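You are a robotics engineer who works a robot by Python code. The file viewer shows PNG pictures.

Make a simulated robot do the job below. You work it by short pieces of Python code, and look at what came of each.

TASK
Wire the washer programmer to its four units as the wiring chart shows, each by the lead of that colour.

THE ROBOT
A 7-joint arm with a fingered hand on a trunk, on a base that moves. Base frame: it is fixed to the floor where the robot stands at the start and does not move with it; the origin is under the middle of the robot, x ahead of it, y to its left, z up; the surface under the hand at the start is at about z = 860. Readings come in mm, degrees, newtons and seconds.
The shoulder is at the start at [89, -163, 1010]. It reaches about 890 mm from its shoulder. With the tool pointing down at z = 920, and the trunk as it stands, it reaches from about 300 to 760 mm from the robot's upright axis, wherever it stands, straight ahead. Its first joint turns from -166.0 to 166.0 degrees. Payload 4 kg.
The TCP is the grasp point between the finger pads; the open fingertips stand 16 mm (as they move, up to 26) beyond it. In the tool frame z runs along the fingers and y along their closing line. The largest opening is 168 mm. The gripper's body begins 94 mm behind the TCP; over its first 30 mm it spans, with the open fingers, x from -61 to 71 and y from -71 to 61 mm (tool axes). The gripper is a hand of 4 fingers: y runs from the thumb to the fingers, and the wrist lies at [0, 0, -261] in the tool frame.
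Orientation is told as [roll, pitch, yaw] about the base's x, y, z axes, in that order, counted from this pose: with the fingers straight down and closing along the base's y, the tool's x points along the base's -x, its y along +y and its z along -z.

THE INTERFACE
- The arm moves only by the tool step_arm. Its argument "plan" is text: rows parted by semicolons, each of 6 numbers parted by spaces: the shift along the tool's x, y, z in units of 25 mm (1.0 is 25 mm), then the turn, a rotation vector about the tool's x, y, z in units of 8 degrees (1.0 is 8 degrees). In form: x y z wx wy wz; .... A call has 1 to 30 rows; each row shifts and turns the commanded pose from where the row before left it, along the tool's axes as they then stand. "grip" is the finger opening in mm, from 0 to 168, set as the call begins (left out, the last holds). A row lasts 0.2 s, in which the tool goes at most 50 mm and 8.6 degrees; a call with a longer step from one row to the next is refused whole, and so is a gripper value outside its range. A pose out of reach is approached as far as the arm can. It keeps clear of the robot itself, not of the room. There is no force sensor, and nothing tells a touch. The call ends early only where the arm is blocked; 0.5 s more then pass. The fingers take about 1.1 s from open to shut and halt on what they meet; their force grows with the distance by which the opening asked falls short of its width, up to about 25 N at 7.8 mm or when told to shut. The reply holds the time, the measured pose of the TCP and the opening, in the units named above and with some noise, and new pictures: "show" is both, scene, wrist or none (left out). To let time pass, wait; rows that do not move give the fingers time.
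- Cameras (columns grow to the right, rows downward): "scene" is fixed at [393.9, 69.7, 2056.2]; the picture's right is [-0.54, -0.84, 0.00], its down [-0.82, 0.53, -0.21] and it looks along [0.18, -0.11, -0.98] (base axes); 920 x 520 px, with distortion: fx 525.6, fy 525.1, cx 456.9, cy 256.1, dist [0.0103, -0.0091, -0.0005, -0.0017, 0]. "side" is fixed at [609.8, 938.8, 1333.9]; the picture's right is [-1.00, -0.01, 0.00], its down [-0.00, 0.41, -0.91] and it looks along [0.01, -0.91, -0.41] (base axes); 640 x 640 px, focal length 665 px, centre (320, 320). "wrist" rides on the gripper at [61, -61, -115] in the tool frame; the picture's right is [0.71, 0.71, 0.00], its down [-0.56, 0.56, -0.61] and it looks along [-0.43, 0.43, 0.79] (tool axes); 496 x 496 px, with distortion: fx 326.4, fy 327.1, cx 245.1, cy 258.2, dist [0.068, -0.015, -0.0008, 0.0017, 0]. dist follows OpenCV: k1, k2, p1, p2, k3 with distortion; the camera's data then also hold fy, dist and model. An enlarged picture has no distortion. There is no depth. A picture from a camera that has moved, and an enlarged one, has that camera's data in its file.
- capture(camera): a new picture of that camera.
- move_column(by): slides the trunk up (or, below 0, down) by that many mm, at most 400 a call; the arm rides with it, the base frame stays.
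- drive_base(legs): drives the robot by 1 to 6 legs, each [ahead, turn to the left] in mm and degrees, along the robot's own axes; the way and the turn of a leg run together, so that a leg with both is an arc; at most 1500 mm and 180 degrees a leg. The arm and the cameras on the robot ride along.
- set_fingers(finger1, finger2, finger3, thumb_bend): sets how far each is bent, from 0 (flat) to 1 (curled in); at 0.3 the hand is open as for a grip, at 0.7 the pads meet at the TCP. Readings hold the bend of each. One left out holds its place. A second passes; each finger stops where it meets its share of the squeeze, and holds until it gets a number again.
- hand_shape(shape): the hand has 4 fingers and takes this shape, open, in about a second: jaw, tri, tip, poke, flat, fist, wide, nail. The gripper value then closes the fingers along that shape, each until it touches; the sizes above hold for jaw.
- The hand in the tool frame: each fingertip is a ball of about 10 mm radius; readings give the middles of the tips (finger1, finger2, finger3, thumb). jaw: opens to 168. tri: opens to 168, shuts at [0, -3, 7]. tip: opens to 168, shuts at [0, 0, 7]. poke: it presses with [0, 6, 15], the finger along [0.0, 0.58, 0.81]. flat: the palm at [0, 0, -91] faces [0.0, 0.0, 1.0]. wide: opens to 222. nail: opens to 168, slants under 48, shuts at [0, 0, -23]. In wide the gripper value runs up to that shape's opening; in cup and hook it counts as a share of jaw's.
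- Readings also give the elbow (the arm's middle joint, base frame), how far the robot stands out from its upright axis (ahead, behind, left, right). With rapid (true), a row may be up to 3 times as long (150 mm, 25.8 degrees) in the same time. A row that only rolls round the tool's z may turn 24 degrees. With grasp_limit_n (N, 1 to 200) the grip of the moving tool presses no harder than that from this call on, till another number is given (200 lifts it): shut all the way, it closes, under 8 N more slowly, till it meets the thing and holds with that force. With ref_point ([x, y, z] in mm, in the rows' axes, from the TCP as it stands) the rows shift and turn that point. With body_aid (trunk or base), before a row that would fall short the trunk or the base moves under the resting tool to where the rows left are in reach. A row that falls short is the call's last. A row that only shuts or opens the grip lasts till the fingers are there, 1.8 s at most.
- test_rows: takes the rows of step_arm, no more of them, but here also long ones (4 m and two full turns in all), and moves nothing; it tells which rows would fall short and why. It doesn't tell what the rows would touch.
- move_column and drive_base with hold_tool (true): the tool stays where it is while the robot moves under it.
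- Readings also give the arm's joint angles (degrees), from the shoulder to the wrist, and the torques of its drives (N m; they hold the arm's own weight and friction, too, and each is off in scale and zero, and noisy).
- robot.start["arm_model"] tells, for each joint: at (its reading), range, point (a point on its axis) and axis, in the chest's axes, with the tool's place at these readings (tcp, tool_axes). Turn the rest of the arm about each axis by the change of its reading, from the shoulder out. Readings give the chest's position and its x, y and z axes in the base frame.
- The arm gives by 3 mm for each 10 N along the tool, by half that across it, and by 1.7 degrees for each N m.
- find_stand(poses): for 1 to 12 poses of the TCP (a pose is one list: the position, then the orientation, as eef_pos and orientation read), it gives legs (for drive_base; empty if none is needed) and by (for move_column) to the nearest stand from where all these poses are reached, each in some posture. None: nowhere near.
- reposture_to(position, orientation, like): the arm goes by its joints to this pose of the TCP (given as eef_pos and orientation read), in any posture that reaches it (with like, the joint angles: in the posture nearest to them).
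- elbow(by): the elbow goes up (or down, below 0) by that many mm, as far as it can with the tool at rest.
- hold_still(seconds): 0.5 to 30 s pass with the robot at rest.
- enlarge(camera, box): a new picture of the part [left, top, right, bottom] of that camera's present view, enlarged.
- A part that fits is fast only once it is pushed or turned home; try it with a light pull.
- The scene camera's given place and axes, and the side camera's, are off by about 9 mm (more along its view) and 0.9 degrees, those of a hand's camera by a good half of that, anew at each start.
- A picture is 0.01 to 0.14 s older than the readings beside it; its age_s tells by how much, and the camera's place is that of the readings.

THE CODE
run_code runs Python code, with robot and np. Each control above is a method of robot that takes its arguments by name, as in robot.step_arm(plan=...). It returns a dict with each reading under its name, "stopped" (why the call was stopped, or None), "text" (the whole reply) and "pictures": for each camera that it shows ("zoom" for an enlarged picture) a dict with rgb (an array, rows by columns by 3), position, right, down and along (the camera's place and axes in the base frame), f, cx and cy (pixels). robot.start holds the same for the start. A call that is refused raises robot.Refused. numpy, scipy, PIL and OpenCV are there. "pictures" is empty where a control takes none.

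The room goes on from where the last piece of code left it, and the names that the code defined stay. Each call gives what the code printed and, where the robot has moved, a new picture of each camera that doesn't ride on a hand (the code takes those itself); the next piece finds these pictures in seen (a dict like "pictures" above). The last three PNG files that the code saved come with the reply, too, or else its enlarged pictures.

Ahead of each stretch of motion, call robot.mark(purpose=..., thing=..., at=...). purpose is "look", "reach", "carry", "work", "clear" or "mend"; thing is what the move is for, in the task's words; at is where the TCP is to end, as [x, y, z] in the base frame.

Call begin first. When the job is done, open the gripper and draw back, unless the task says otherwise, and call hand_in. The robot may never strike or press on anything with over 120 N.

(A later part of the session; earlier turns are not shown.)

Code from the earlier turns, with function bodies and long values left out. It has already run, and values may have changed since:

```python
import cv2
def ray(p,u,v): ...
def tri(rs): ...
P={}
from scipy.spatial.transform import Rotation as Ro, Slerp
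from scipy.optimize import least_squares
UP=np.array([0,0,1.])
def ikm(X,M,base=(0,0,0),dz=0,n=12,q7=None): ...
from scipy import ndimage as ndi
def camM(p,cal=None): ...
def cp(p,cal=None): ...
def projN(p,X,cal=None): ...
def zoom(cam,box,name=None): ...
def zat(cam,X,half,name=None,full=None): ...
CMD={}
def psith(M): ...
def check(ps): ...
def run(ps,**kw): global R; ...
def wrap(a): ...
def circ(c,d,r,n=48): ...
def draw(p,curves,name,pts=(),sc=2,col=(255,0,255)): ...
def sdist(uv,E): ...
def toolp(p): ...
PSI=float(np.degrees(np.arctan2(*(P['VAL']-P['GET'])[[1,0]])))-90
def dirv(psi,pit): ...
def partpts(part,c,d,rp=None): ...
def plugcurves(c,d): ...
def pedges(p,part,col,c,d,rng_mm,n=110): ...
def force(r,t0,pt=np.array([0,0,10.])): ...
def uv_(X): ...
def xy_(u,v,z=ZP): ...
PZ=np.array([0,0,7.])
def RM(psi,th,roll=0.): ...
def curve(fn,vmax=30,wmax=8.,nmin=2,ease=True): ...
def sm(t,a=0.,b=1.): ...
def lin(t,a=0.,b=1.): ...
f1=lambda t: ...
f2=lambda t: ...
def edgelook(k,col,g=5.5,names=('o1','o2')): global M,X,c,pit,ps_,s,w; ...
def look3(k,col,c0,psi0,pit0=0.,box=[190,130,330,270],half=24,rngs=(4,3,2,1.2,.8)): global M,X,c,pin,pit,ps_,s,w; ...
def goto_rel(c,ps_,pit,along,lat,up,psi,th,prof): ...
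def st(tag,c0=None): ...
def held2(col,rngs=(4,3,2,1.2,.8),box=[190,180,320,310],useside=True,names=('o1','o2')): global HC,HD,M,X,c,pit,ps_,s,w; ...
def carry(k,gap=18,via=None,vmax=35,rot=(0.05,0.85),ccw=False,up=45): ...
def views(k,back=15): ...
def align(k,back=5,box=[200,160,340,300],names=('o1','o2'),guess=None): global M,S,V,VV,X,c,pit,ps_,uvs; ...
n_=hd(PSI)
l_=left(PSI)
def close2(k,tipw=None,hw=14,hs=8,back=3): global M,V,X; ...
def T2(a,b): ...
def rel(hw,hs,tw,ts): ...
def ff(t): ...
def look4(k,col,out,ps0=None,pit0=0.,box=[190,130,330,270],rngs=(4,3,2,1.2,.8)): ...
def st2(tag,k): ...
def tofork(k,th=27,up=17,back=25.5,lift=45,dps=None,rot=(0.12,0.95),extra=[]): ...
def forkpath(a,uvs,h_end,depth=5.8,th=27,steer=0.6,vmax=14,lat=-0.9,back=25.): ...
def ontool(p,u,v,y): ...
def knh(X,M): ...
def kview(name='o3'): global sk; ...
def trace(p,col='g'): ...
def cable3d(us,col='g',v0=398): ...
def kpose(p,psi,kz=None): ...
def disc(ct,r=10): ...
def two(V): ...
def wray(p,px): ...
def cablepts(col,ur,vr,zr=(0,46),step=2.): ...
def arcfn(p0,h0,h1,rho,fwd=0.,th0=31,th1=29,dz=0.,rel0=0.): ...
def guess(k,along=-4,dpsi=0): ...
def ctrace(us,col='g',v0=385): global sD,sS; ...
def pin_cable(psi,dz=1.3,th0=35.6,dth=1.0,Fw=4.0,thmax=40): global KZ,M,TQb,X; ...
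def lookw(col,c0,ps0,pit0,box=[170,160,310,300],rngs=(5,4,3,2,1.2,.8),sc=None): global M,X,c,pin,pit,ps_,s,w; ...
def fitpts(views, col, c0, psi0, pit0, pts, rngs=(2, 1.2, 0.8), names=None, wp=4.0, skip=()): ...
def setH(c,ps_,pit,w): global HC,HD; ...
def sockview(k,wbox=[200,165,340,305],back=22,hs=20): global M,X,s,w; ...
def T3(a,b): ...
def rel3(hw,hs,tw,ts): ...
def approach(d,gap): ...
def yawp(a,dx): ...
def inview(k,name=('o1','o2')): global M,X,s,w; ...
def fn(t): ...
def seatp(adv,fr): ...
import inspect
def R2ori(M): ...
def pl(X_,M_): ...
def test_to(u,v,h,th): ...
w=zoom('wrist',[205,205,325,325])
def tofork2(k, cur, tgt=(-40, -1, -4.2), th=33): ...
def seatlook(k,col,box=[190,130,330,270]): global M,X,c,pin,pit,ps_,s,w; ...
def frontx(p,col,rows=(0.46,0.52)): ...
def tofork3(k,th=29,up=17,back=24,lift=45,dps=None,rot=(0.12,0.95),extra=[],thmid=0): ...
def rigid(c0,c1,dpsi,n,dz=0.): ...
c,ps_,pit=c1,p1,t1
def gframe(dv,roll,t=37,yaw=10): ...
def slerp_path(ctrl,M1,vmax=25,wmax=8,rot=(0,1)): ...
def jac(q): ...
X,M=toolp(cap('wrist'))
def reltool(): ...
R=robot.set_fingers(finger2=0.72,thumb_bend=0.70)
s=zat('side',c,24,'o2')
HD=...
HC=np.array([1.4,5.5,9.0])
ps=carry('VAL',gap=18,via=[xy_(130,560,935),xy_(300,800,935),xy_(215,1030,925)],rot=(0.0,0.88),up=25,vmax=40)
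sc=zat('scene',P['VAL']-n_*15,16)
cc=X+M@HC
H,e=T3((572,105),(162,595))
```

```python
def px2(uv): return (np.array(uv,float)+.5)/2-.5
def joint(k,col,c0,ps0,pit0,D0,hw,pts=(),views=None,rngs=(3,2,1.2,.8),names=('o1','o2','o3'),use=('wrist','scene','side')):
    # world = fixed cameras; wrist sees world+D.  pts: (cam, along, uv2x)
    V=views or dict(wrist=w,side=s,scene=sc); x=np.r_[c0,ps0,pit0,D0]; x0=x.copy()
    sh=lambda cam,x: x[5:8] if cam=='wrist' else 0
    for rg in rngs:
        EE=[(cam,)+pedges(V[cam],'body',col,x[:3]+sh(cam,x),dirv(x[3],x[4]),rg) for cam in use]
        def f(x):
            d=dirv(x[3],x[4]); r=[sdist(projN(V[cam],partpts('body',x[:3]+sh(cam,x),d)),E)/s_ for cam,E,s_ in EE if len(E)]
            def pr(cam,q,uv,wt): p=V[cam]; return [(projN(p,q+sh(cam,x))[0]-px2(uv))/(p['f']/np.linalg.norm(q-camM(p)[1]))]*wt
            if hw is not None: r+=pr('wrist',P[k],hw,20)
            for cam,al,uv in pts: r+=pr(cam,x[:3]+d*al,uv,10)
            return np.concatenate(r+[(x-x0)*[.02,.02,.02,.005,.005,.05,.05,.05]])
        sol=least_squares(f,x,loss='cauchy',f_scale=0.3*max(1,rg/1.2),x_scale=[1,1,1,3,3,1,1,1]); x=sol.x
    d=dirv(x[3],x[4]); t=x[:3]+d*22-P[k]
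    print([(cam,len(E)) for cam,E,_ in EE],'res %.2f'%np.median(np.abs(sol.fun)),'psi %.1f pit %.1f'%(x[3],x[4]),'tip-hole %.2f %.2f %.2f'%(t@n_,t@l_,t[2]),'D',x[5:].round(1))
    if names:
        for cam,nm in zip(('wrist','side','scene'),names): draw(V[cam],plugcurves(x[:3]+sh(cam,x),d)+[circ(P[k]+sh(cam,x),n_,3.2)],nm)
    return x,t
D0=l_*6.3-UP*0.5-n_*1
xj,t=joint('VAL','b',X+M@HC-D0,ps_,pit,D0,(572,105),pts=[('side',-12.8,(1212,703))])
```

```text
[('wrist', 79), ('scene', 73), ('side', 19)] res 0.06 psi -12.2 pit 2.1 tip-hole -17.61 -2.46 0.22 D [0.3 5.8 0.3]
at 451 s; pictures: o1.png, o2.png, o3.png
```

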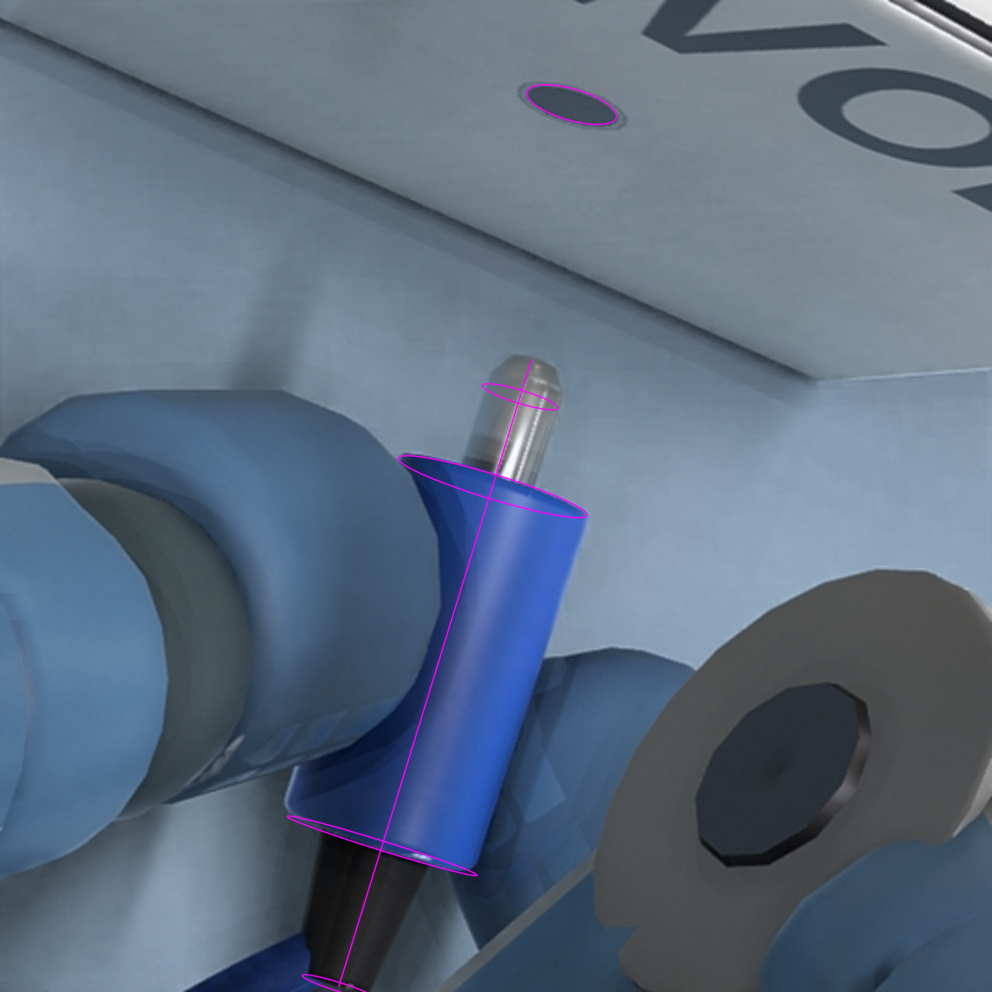

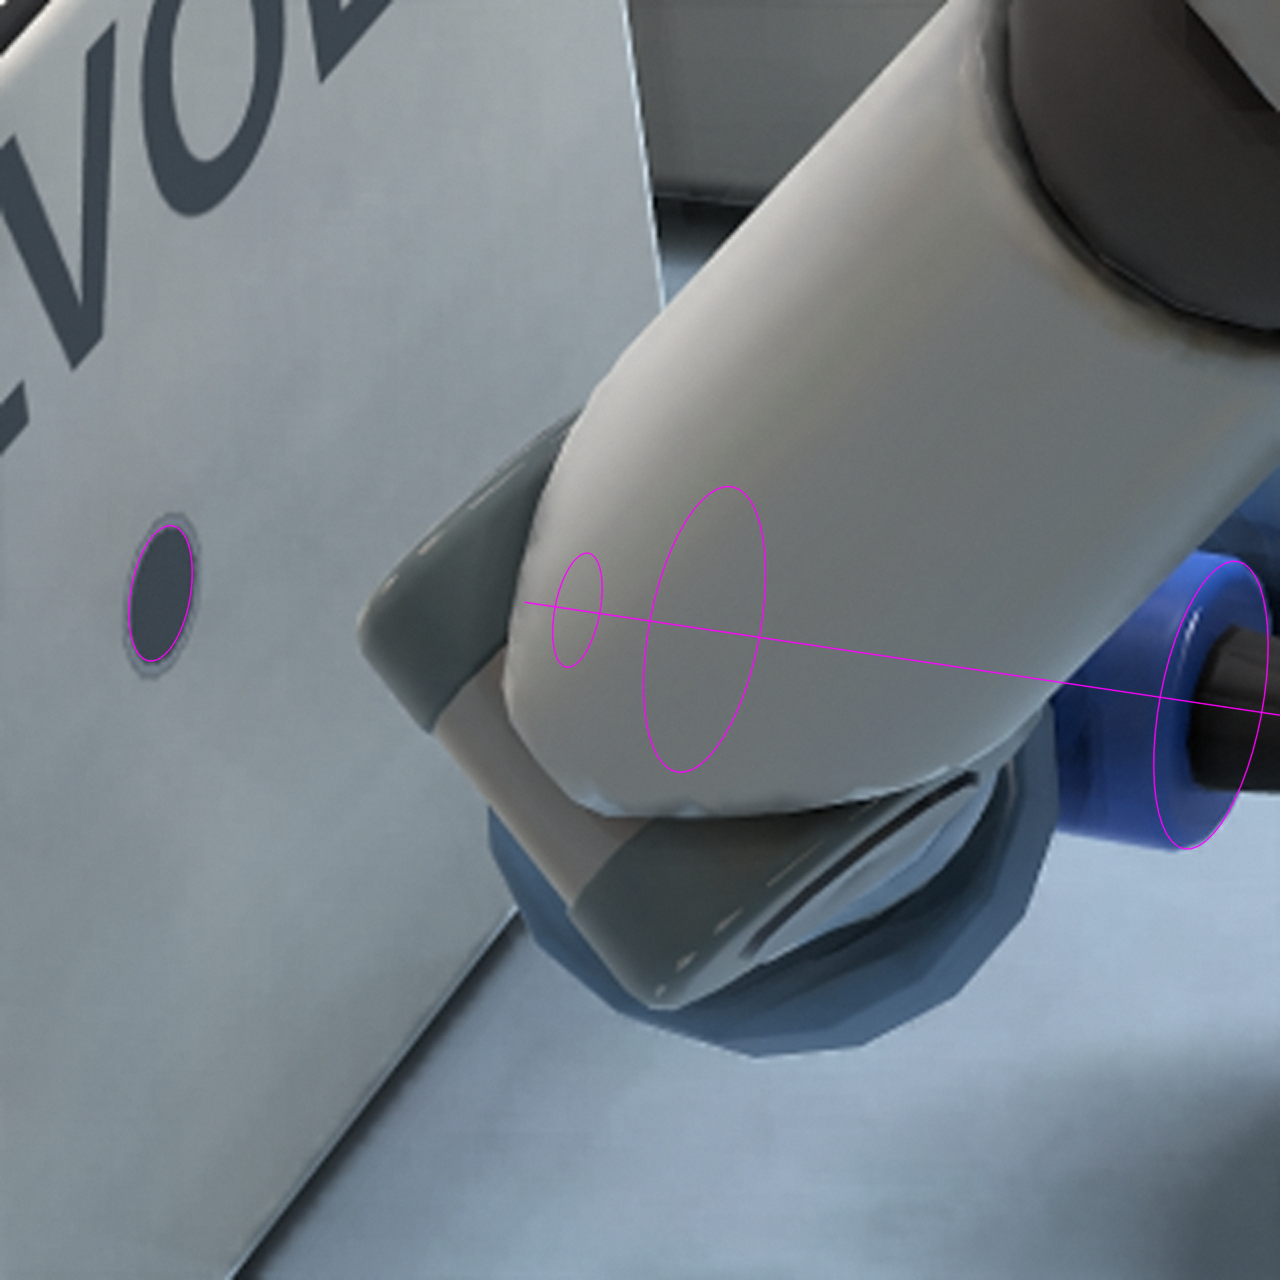

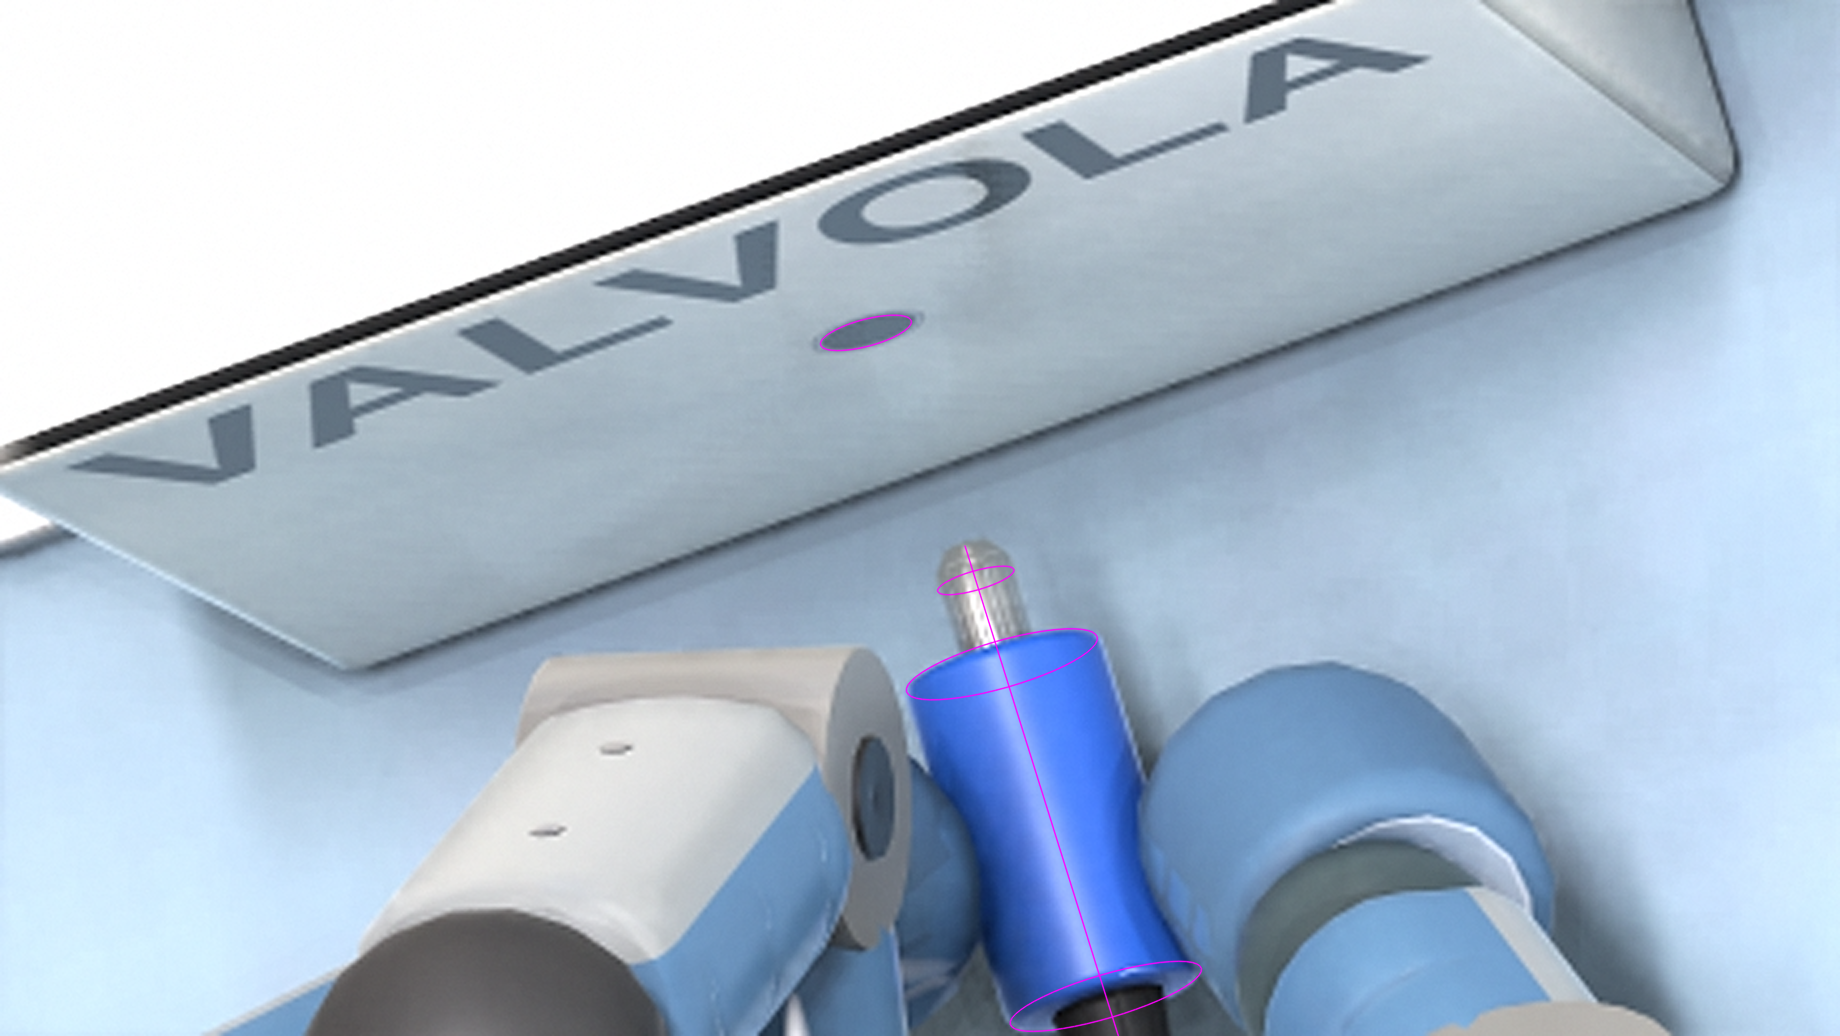

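```python
def approach2(xj,t,gap,dpit=None,dpsi=None,prof=((.3,.7),(.75,1),(1,1))):
    d=dirv(xj[3],xj[4]); X,M=toolp(w); tipt=M.T@(xj[:3]+xj[5:8]+d*22-X); X0,M0=CMD['X'].copy(),CMD['M'].copy(); tip=X0+M0@tipt
    dpit=xj[4] if dpit is None else dpit; dpsi=wrap(PSI-xj[3]) if dpsi is None else dpsi
    mv=-t-n_*gap; lat=mv-(mv@n_)*n_; out=[]
    for a_,b_ in prof:
        Mi=(Ro.from_rotvec(l_*np.radians(dpit*b_))*Ro.from_rotvec(UP*np.radians(dpsi*b_))).as_matrix()@M0
        out.append((tip+lat*b_+n_*(mv@n_)*a_-Mi@tipt,Mi))
    return out,mv
def views3(k,wbox=[190,175,330,315],back=22,hs=26,hc=16):
    global w,s,sc,X,M
    w=zoom('wrist',wbox); X,M=toolp(w); s=zat('side',P[k]-n_*back,hs); sc=zat('scene',P[k]-n_*15,hc)
def findhole(p,uv0,r=60):
    im=cv2.GaussianBlur(p['rgb'].astype(np.float32).mean(2),(0,0),1); u,v=np.round(uv0).astype(int); r=r//2
    sub=im[max(0,v-r):v+r,max(0,u-r):u+r]; th=(im[v-2:v+3,u-2:u+3].mean()+np.percentile(sub,70))/2
    lab,nn=ndi.label(im<th); m=lab==lab[v,u]; yy,xx=np.nonzero(m); return (2*(xx.mean()+.5)-.5,2*(yy.mean()+.5)-.5),m.sum()
robot.mark(purpose='work',thing='blue plug into the VALVOLA socket',at=(CMD['X']+n_*24).round().tolist())
q,mv=approach2(xj,t,3.0,dpit=2.4,dpsi=0); run(q); TQb=np.array(R['joint torques'])
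views3('VAL'); hw,area=findhole(w,projN(w,P['VAL']+xj[5:8])[0]); print(hw,area)
xj,t=joint('VAL','b',xj[:3]+mv+UP*.9,xj[3],xj[4]-2.4,xj[5:8],hw)
```

```text
t 452.1 pos [800.0, 295.2, 909.3] err [0.87, -0.13, -0.26] [-0.12, 0.09, 0.12] q [-34.0, -5.0, 70.2, 35.2, 52.2, 42.8, 112.8] stopped None
(np.float64(570.4459459459459), np.float64(245.58599508599508)) 407
[('wrist', 79), ('scene', 75), ('side', 29)] res 0.07 psi -12.4 pit -0.2 tip-hole -2.10 -0.36 0.83 D [-0.2  4.6  0.9]
at 452 s; pictures: scene, side, o1.png, o2.png, o3.png
```

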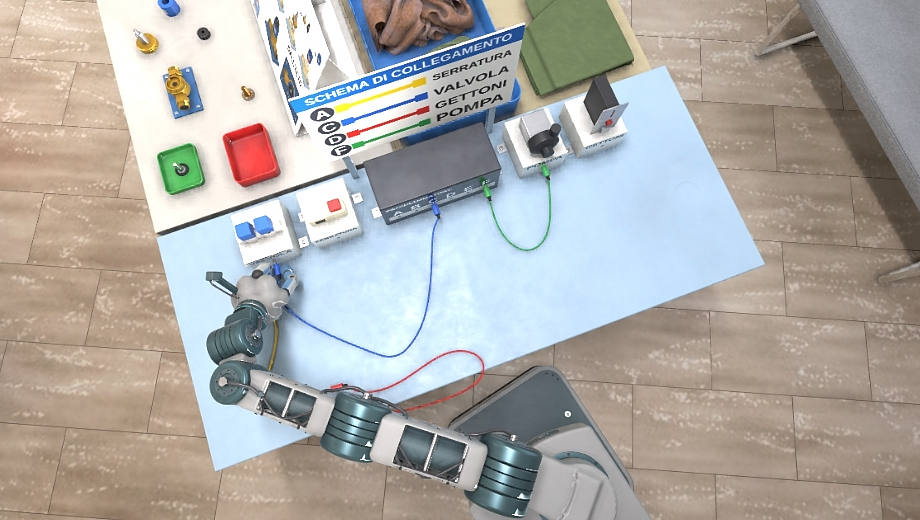

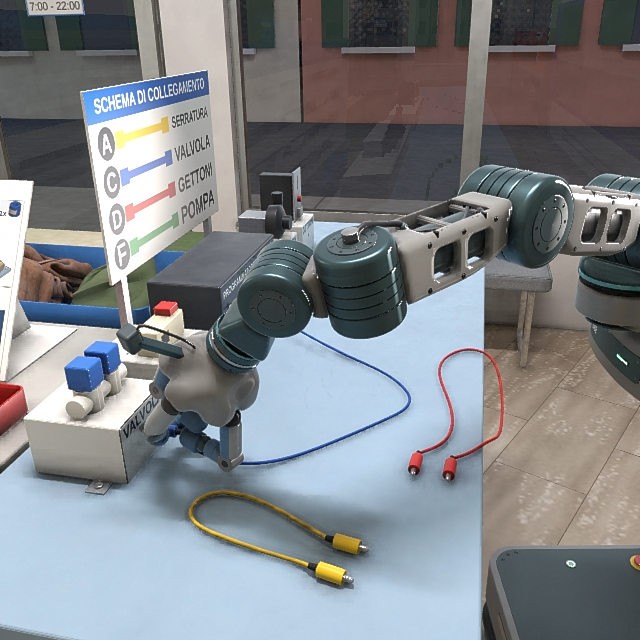

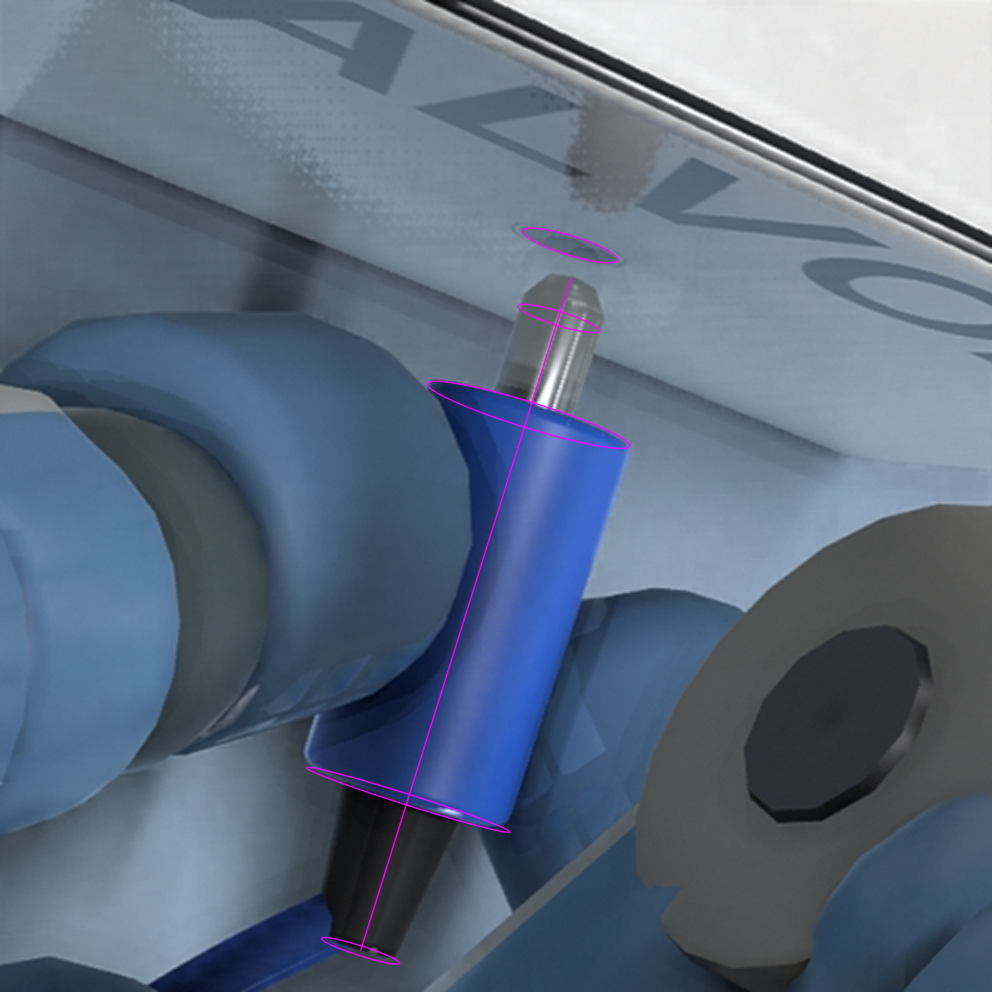

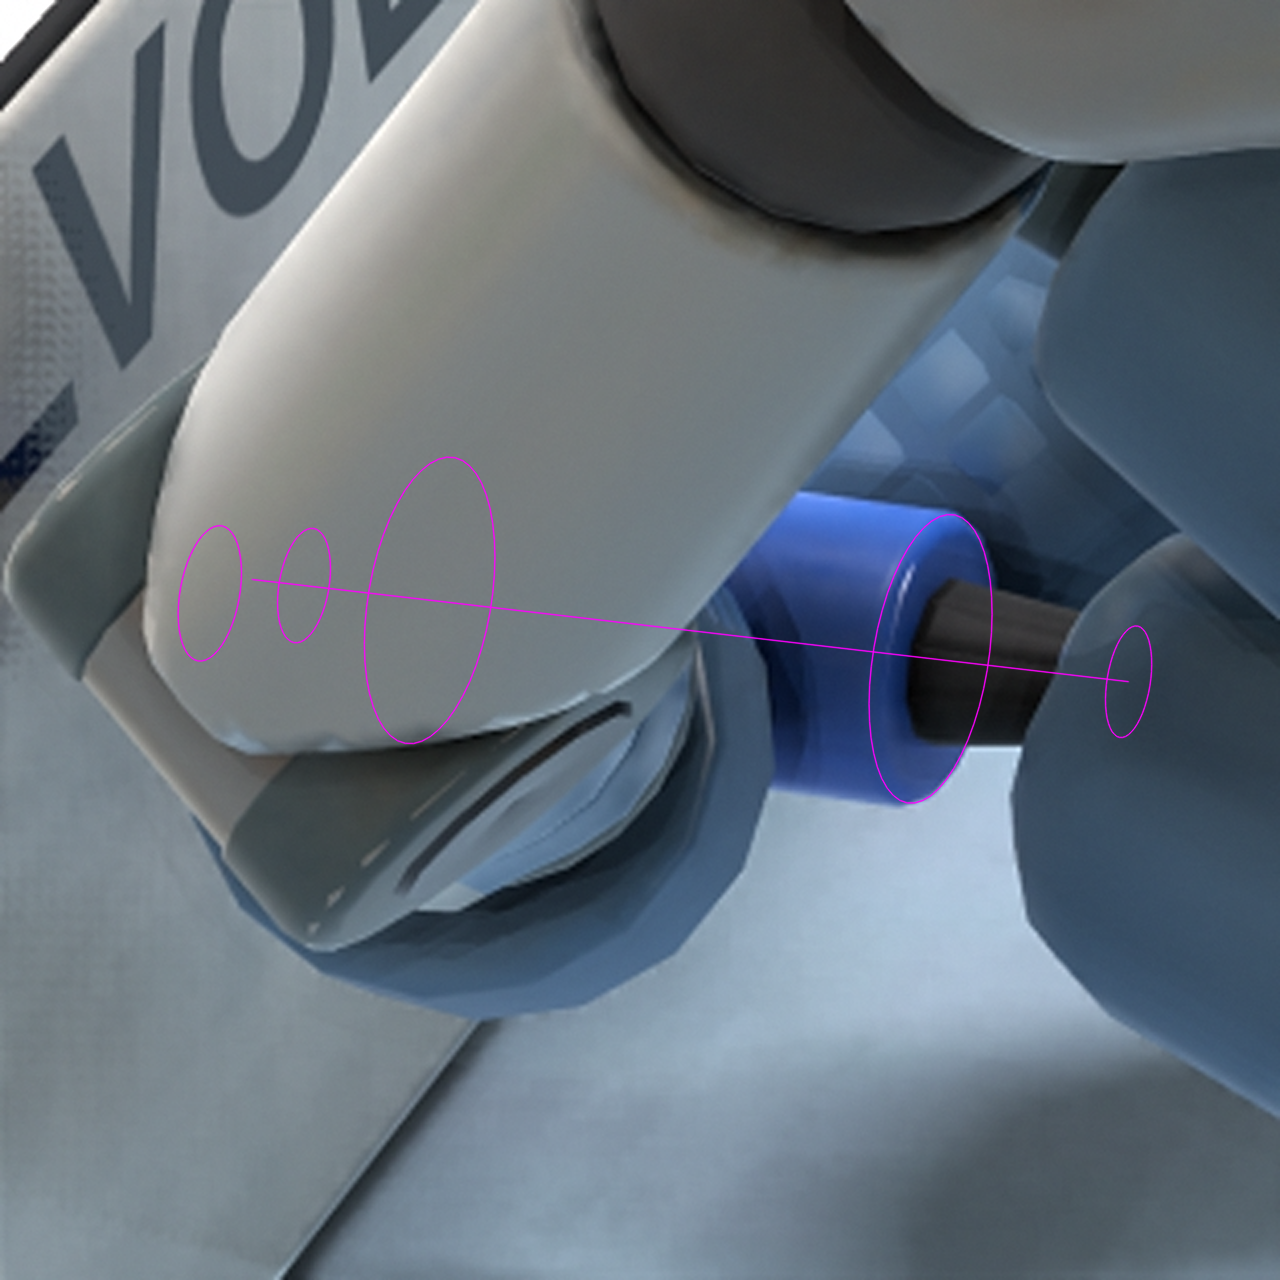

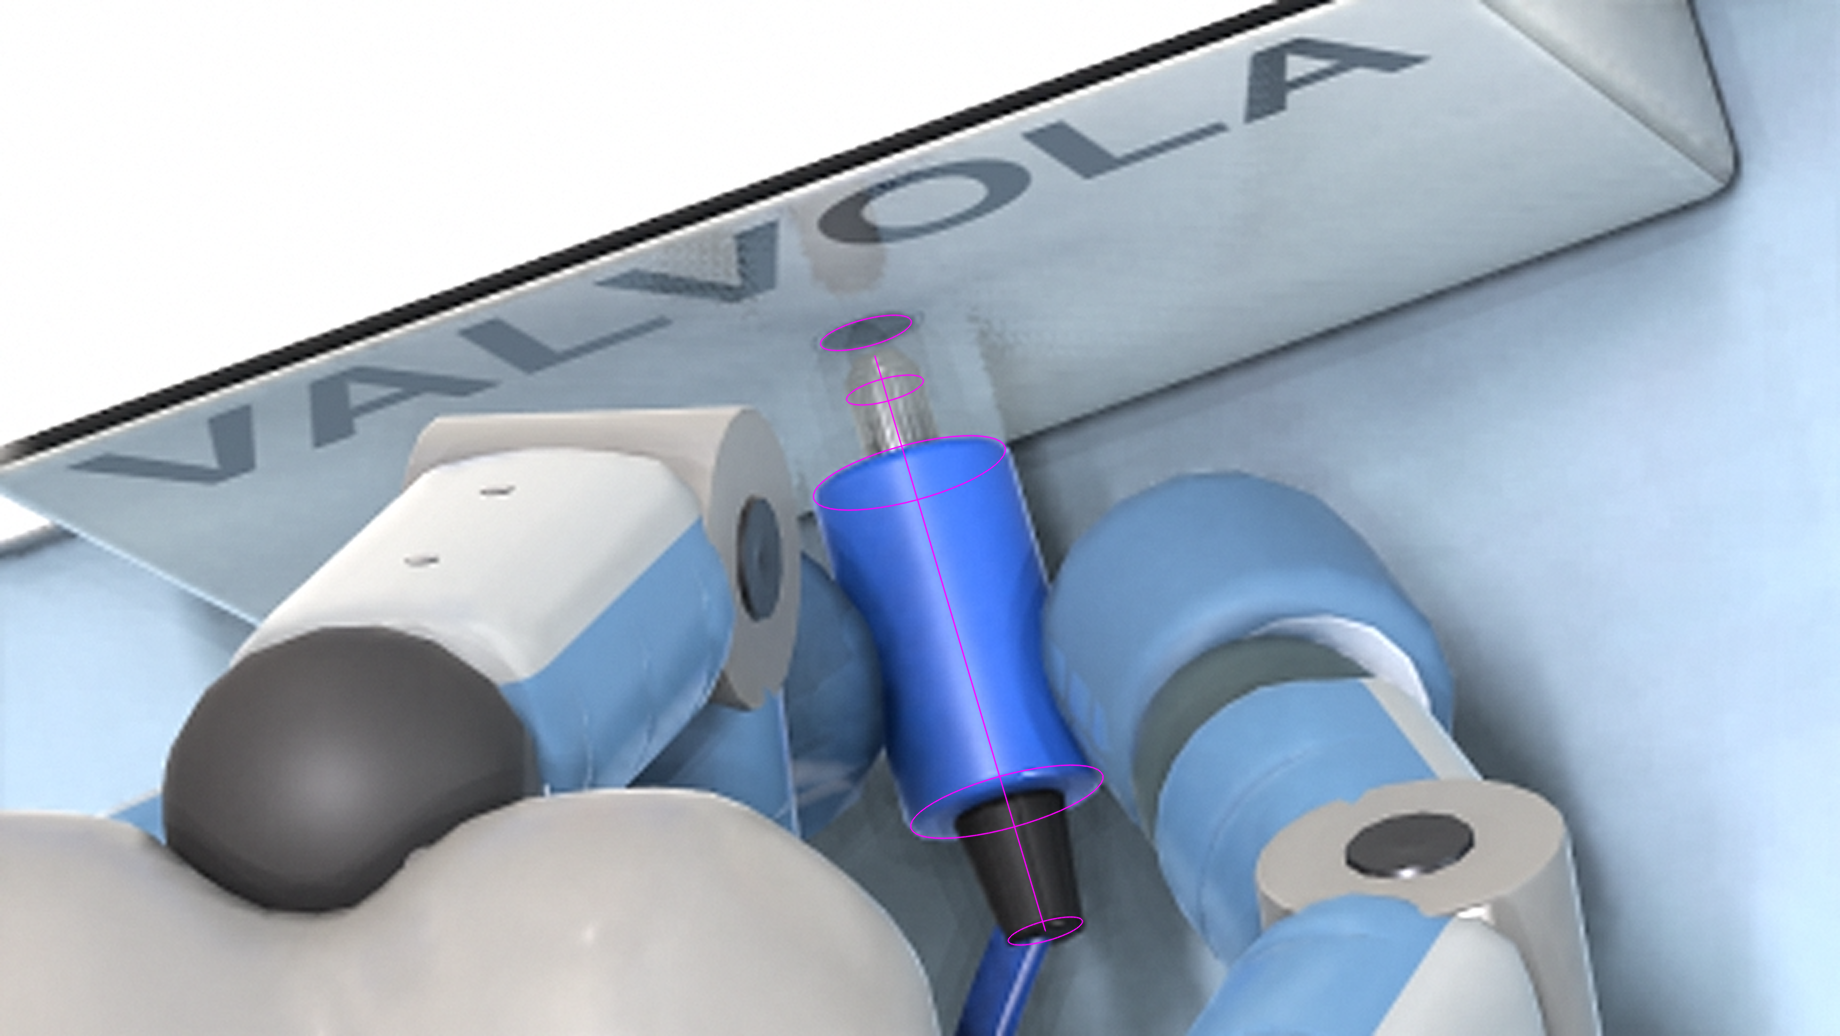

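```python
lat=-(t-(t@n_)*n_); gap=-t@n_; X0=CMD['X'].copy(); M0=CMD['M']
q=[(X0+lat+n_*.3,M0),(X0+lat+n_*(gap+1.5),M0),(X0+lat+n_*(gap+4),M0),(X0+lat+n_*(gap+7),M0)]
print(check(q).split('\n')[0]); run(q); print(force(R,TQb),R['fingertips'])
views3('VAL'); xj,t=joint('VAL','b',xj[:3]+lat+n_*(gap+4),xj[3],xj[4],xj[5:8],None)
```

```text
every row is in reach
t 455.3 pos [804.9, 294.2, 908.3] err [-3.2, 0.48, -0.44] [0.22, -0.24, -0.0] q [-35.5, -2.6, 74.9, 26.0, 54.4, 45.2, 108.2] stopped None
[-6.2 -0.8  2. ] [[-24.2, 0.0, -52.8], [0.2, 21.3, 10.7], [-24.1, -0.3, -24.7], [-0.1, -7.5, 4.0]]
[('wrist', 77), ('scene', 75), ('side', 32)] res 0.08 psi -12.5 pit -2.2 tip-hole 2.51 -0.02 -0.42 D [0.2 6.2 2.4]
at 455 s; pictures: scene, side, o1.png, o2.png, o3.png
```

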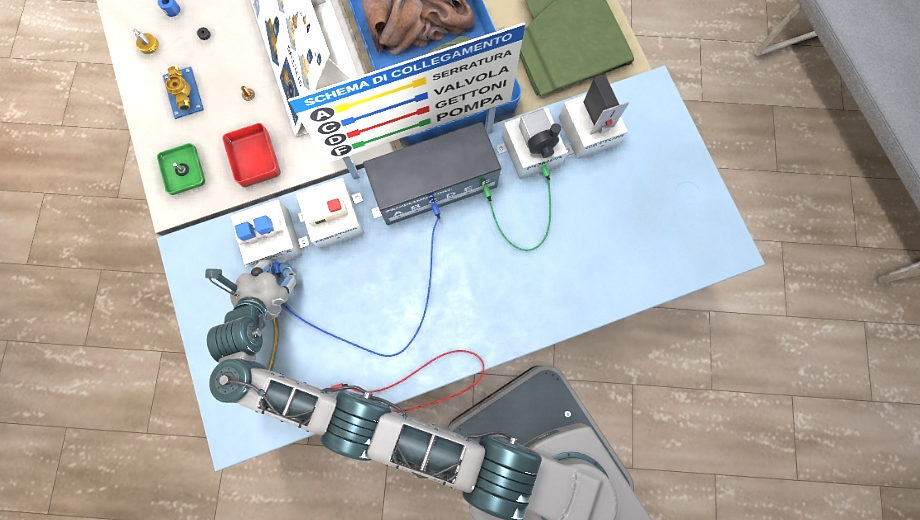

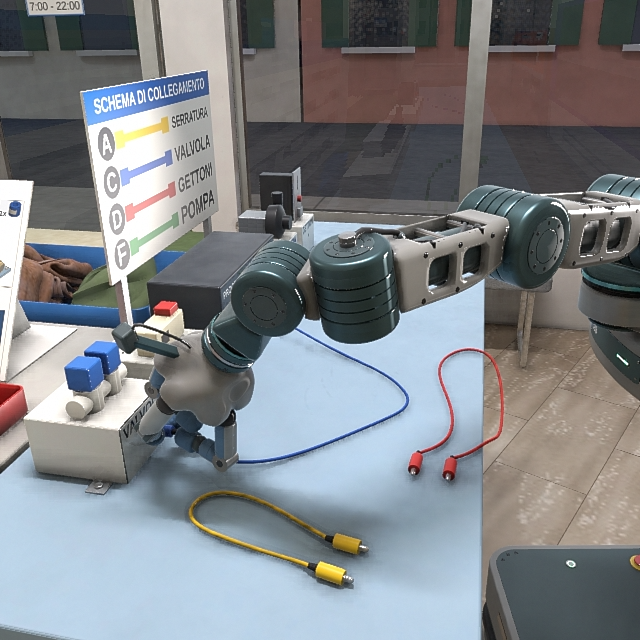

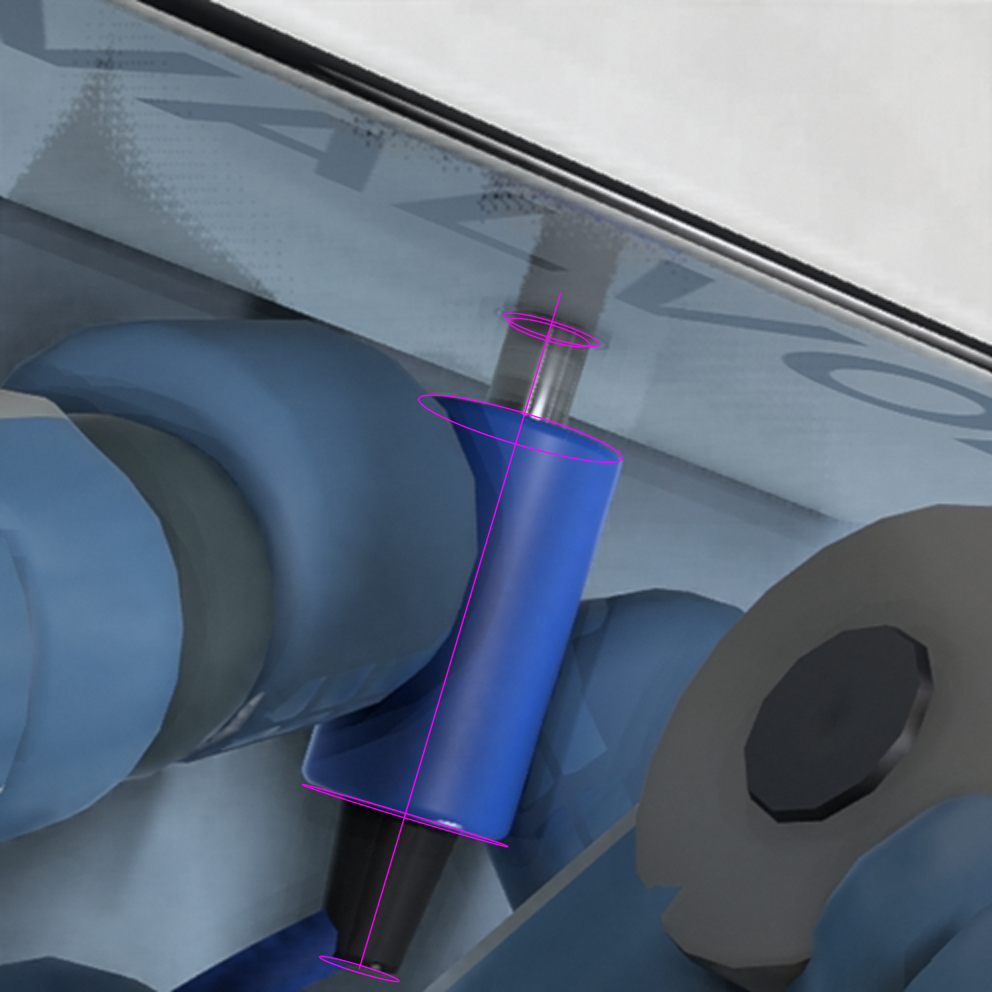

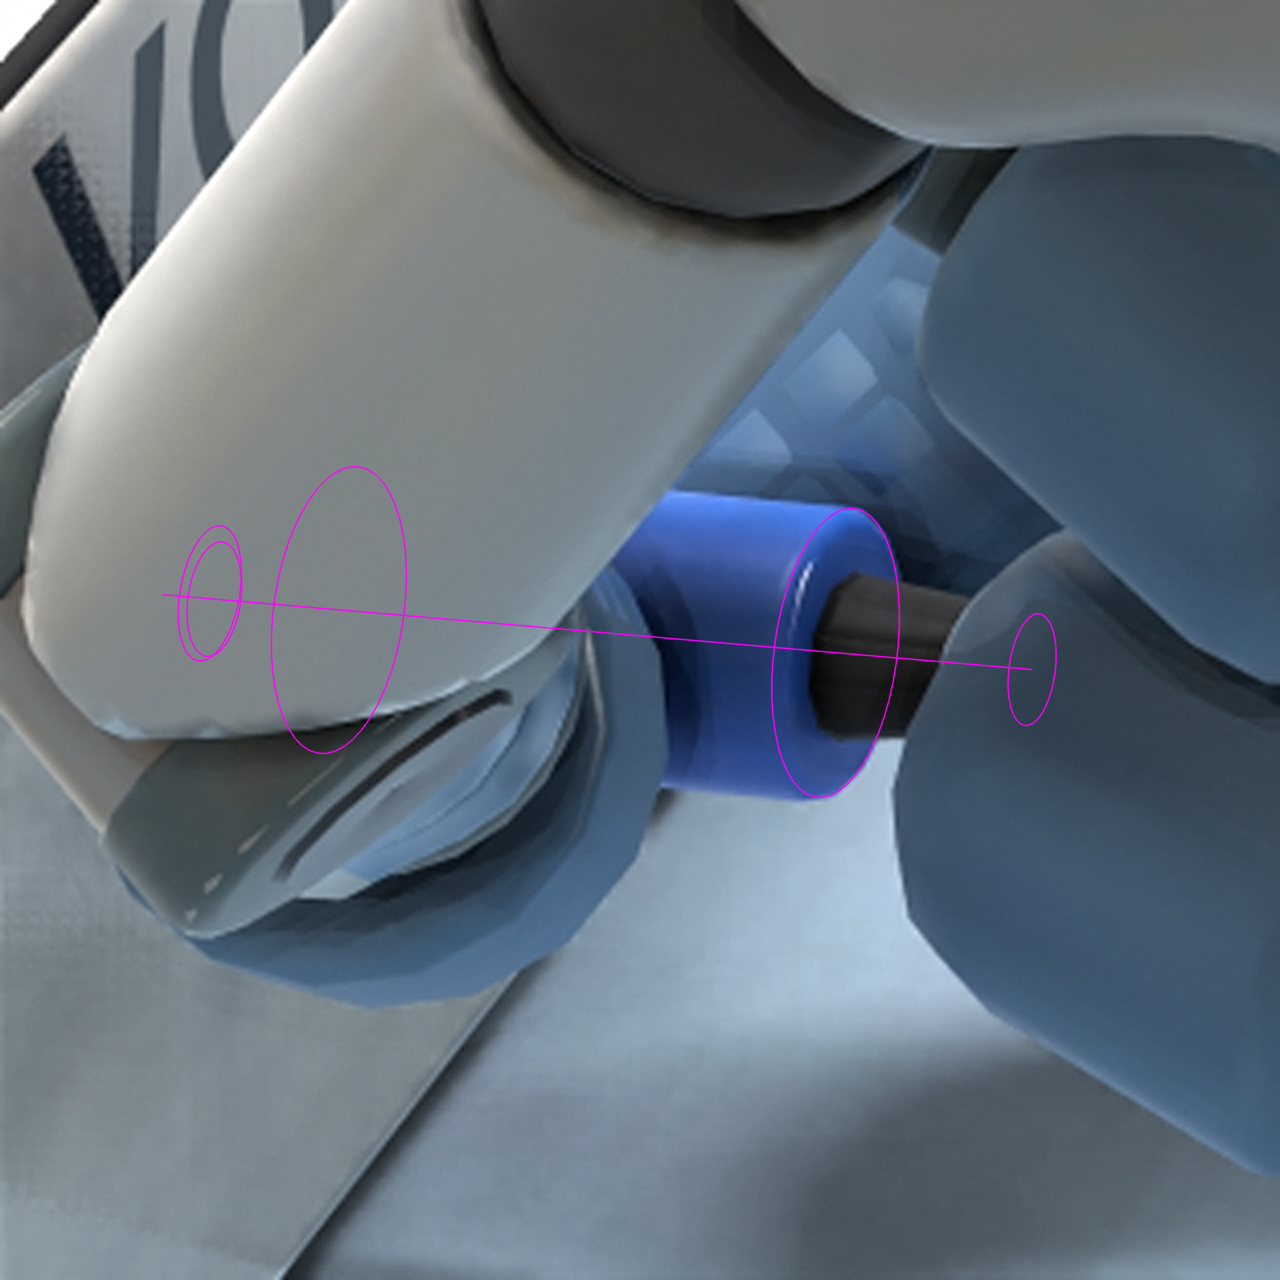

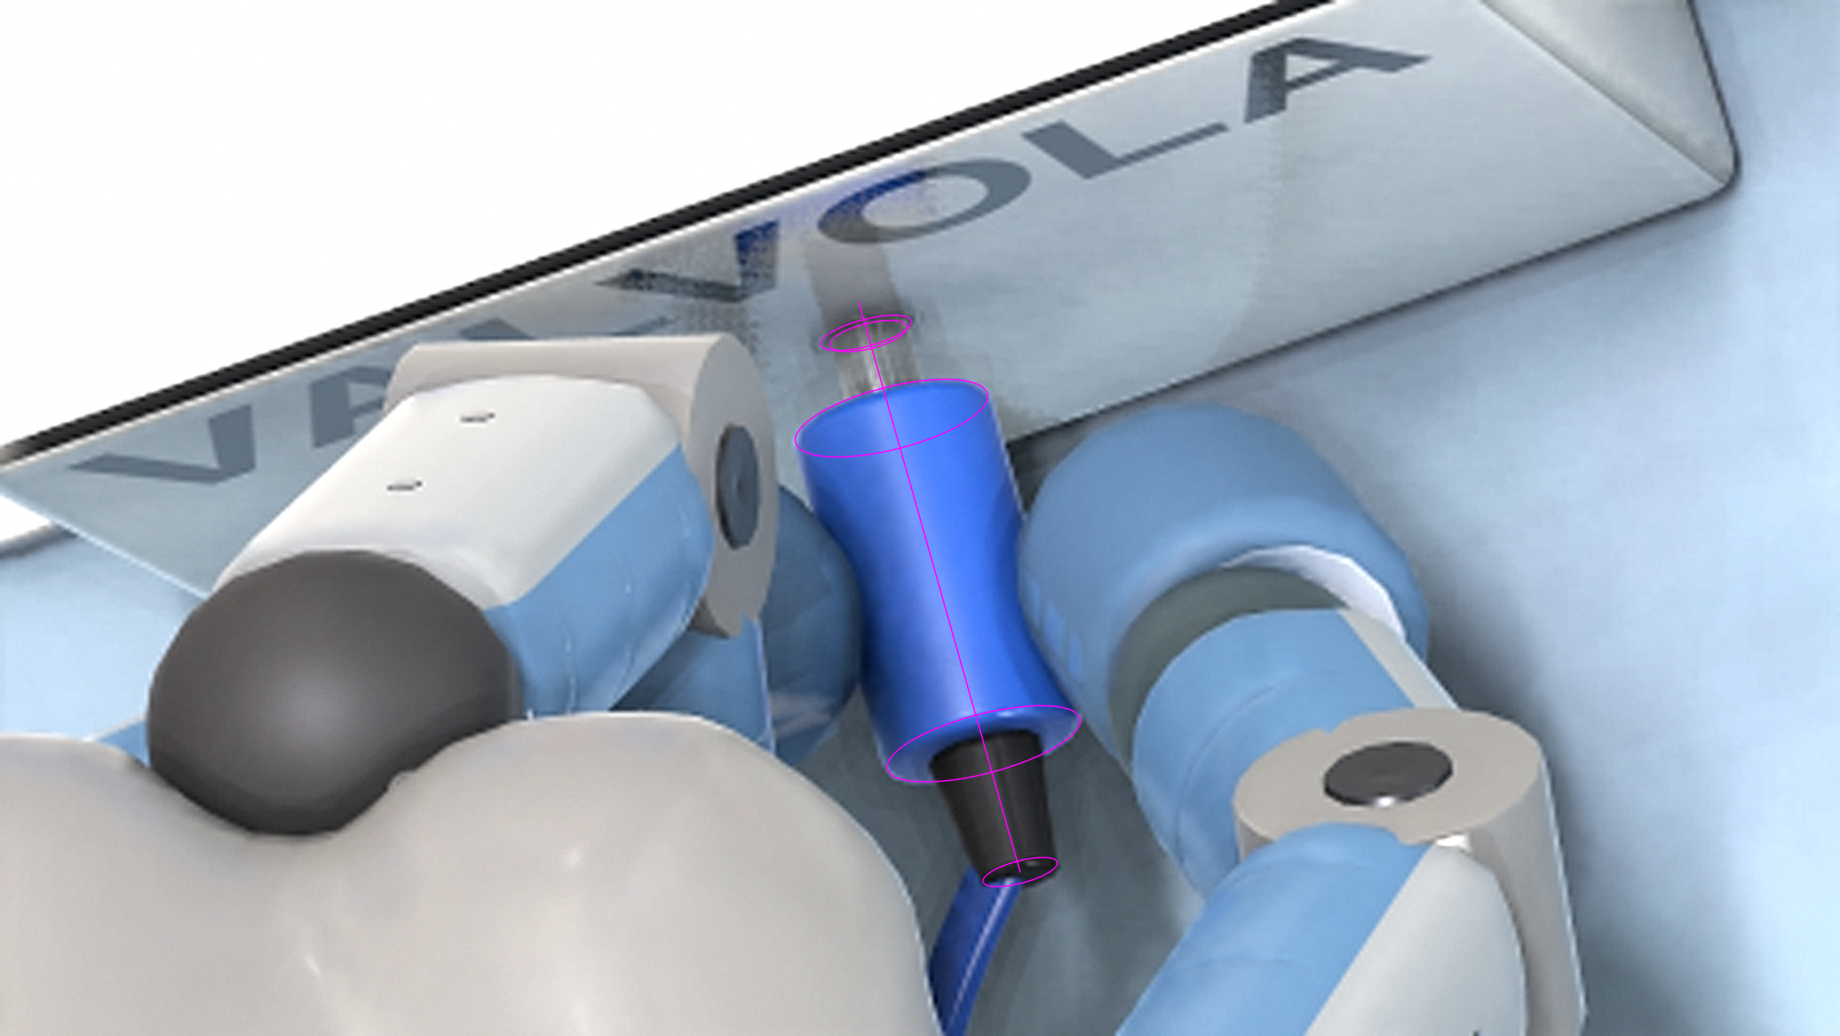

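```python
X0=CMD['X'].copy(); M0=CMD['M']
q=[(X0+n_*1.7-UP*.6,M0),(X0+n_*3.5-UP*1.2,M0)]
print(check(q).split('\n')[0]); run(q); print(force(R,TQb),R['fingertips'])
views3('VAL'); xj,t=joint('VAL','b',xj[:3]+n_*1.2,xj[3],xj[4]+1,xj[5:8],None)
```

```text
would fall short: row 1 (row 1: the arm can't take that pose from this posture; short by 3.0 mm and 0.0 degrees; no clear posture reaches the last pose from here; it does with the base 100.0 mm ahead and 0.0 to the left; it does with the tool turned by [10.0, -6.0, 9.0] degrees about the base axes; with body_aid the robot looks for a place from which the rows are in reach)
t 456.1 pos [806.3, 294.3, 909.3] err [-5.22, 1.33, 1.76] [0.34, -0.2, 0.06] q [-35.6, -2.2, 74.3, 28.0, 53.0, 44.3, 109.8] stopped None
[-6.8 -0.2  2.4] [[-24.2, 0.0, -52.8], [0.2, 21.3, 10.7], [-24.1, -0.3, -24.7], [0.1, -6.0, 4.1]]
[('wrist', 74), ('scene', 75), ('side', 34)] res 0.09 psi -12.7 pit -1.5 tip-hole 3.07 -0.02 -0.33 D [-0.3  5.8  2.5]
at 456 s; pictures: scene, side, o1.png, o2.png, o3.png
```

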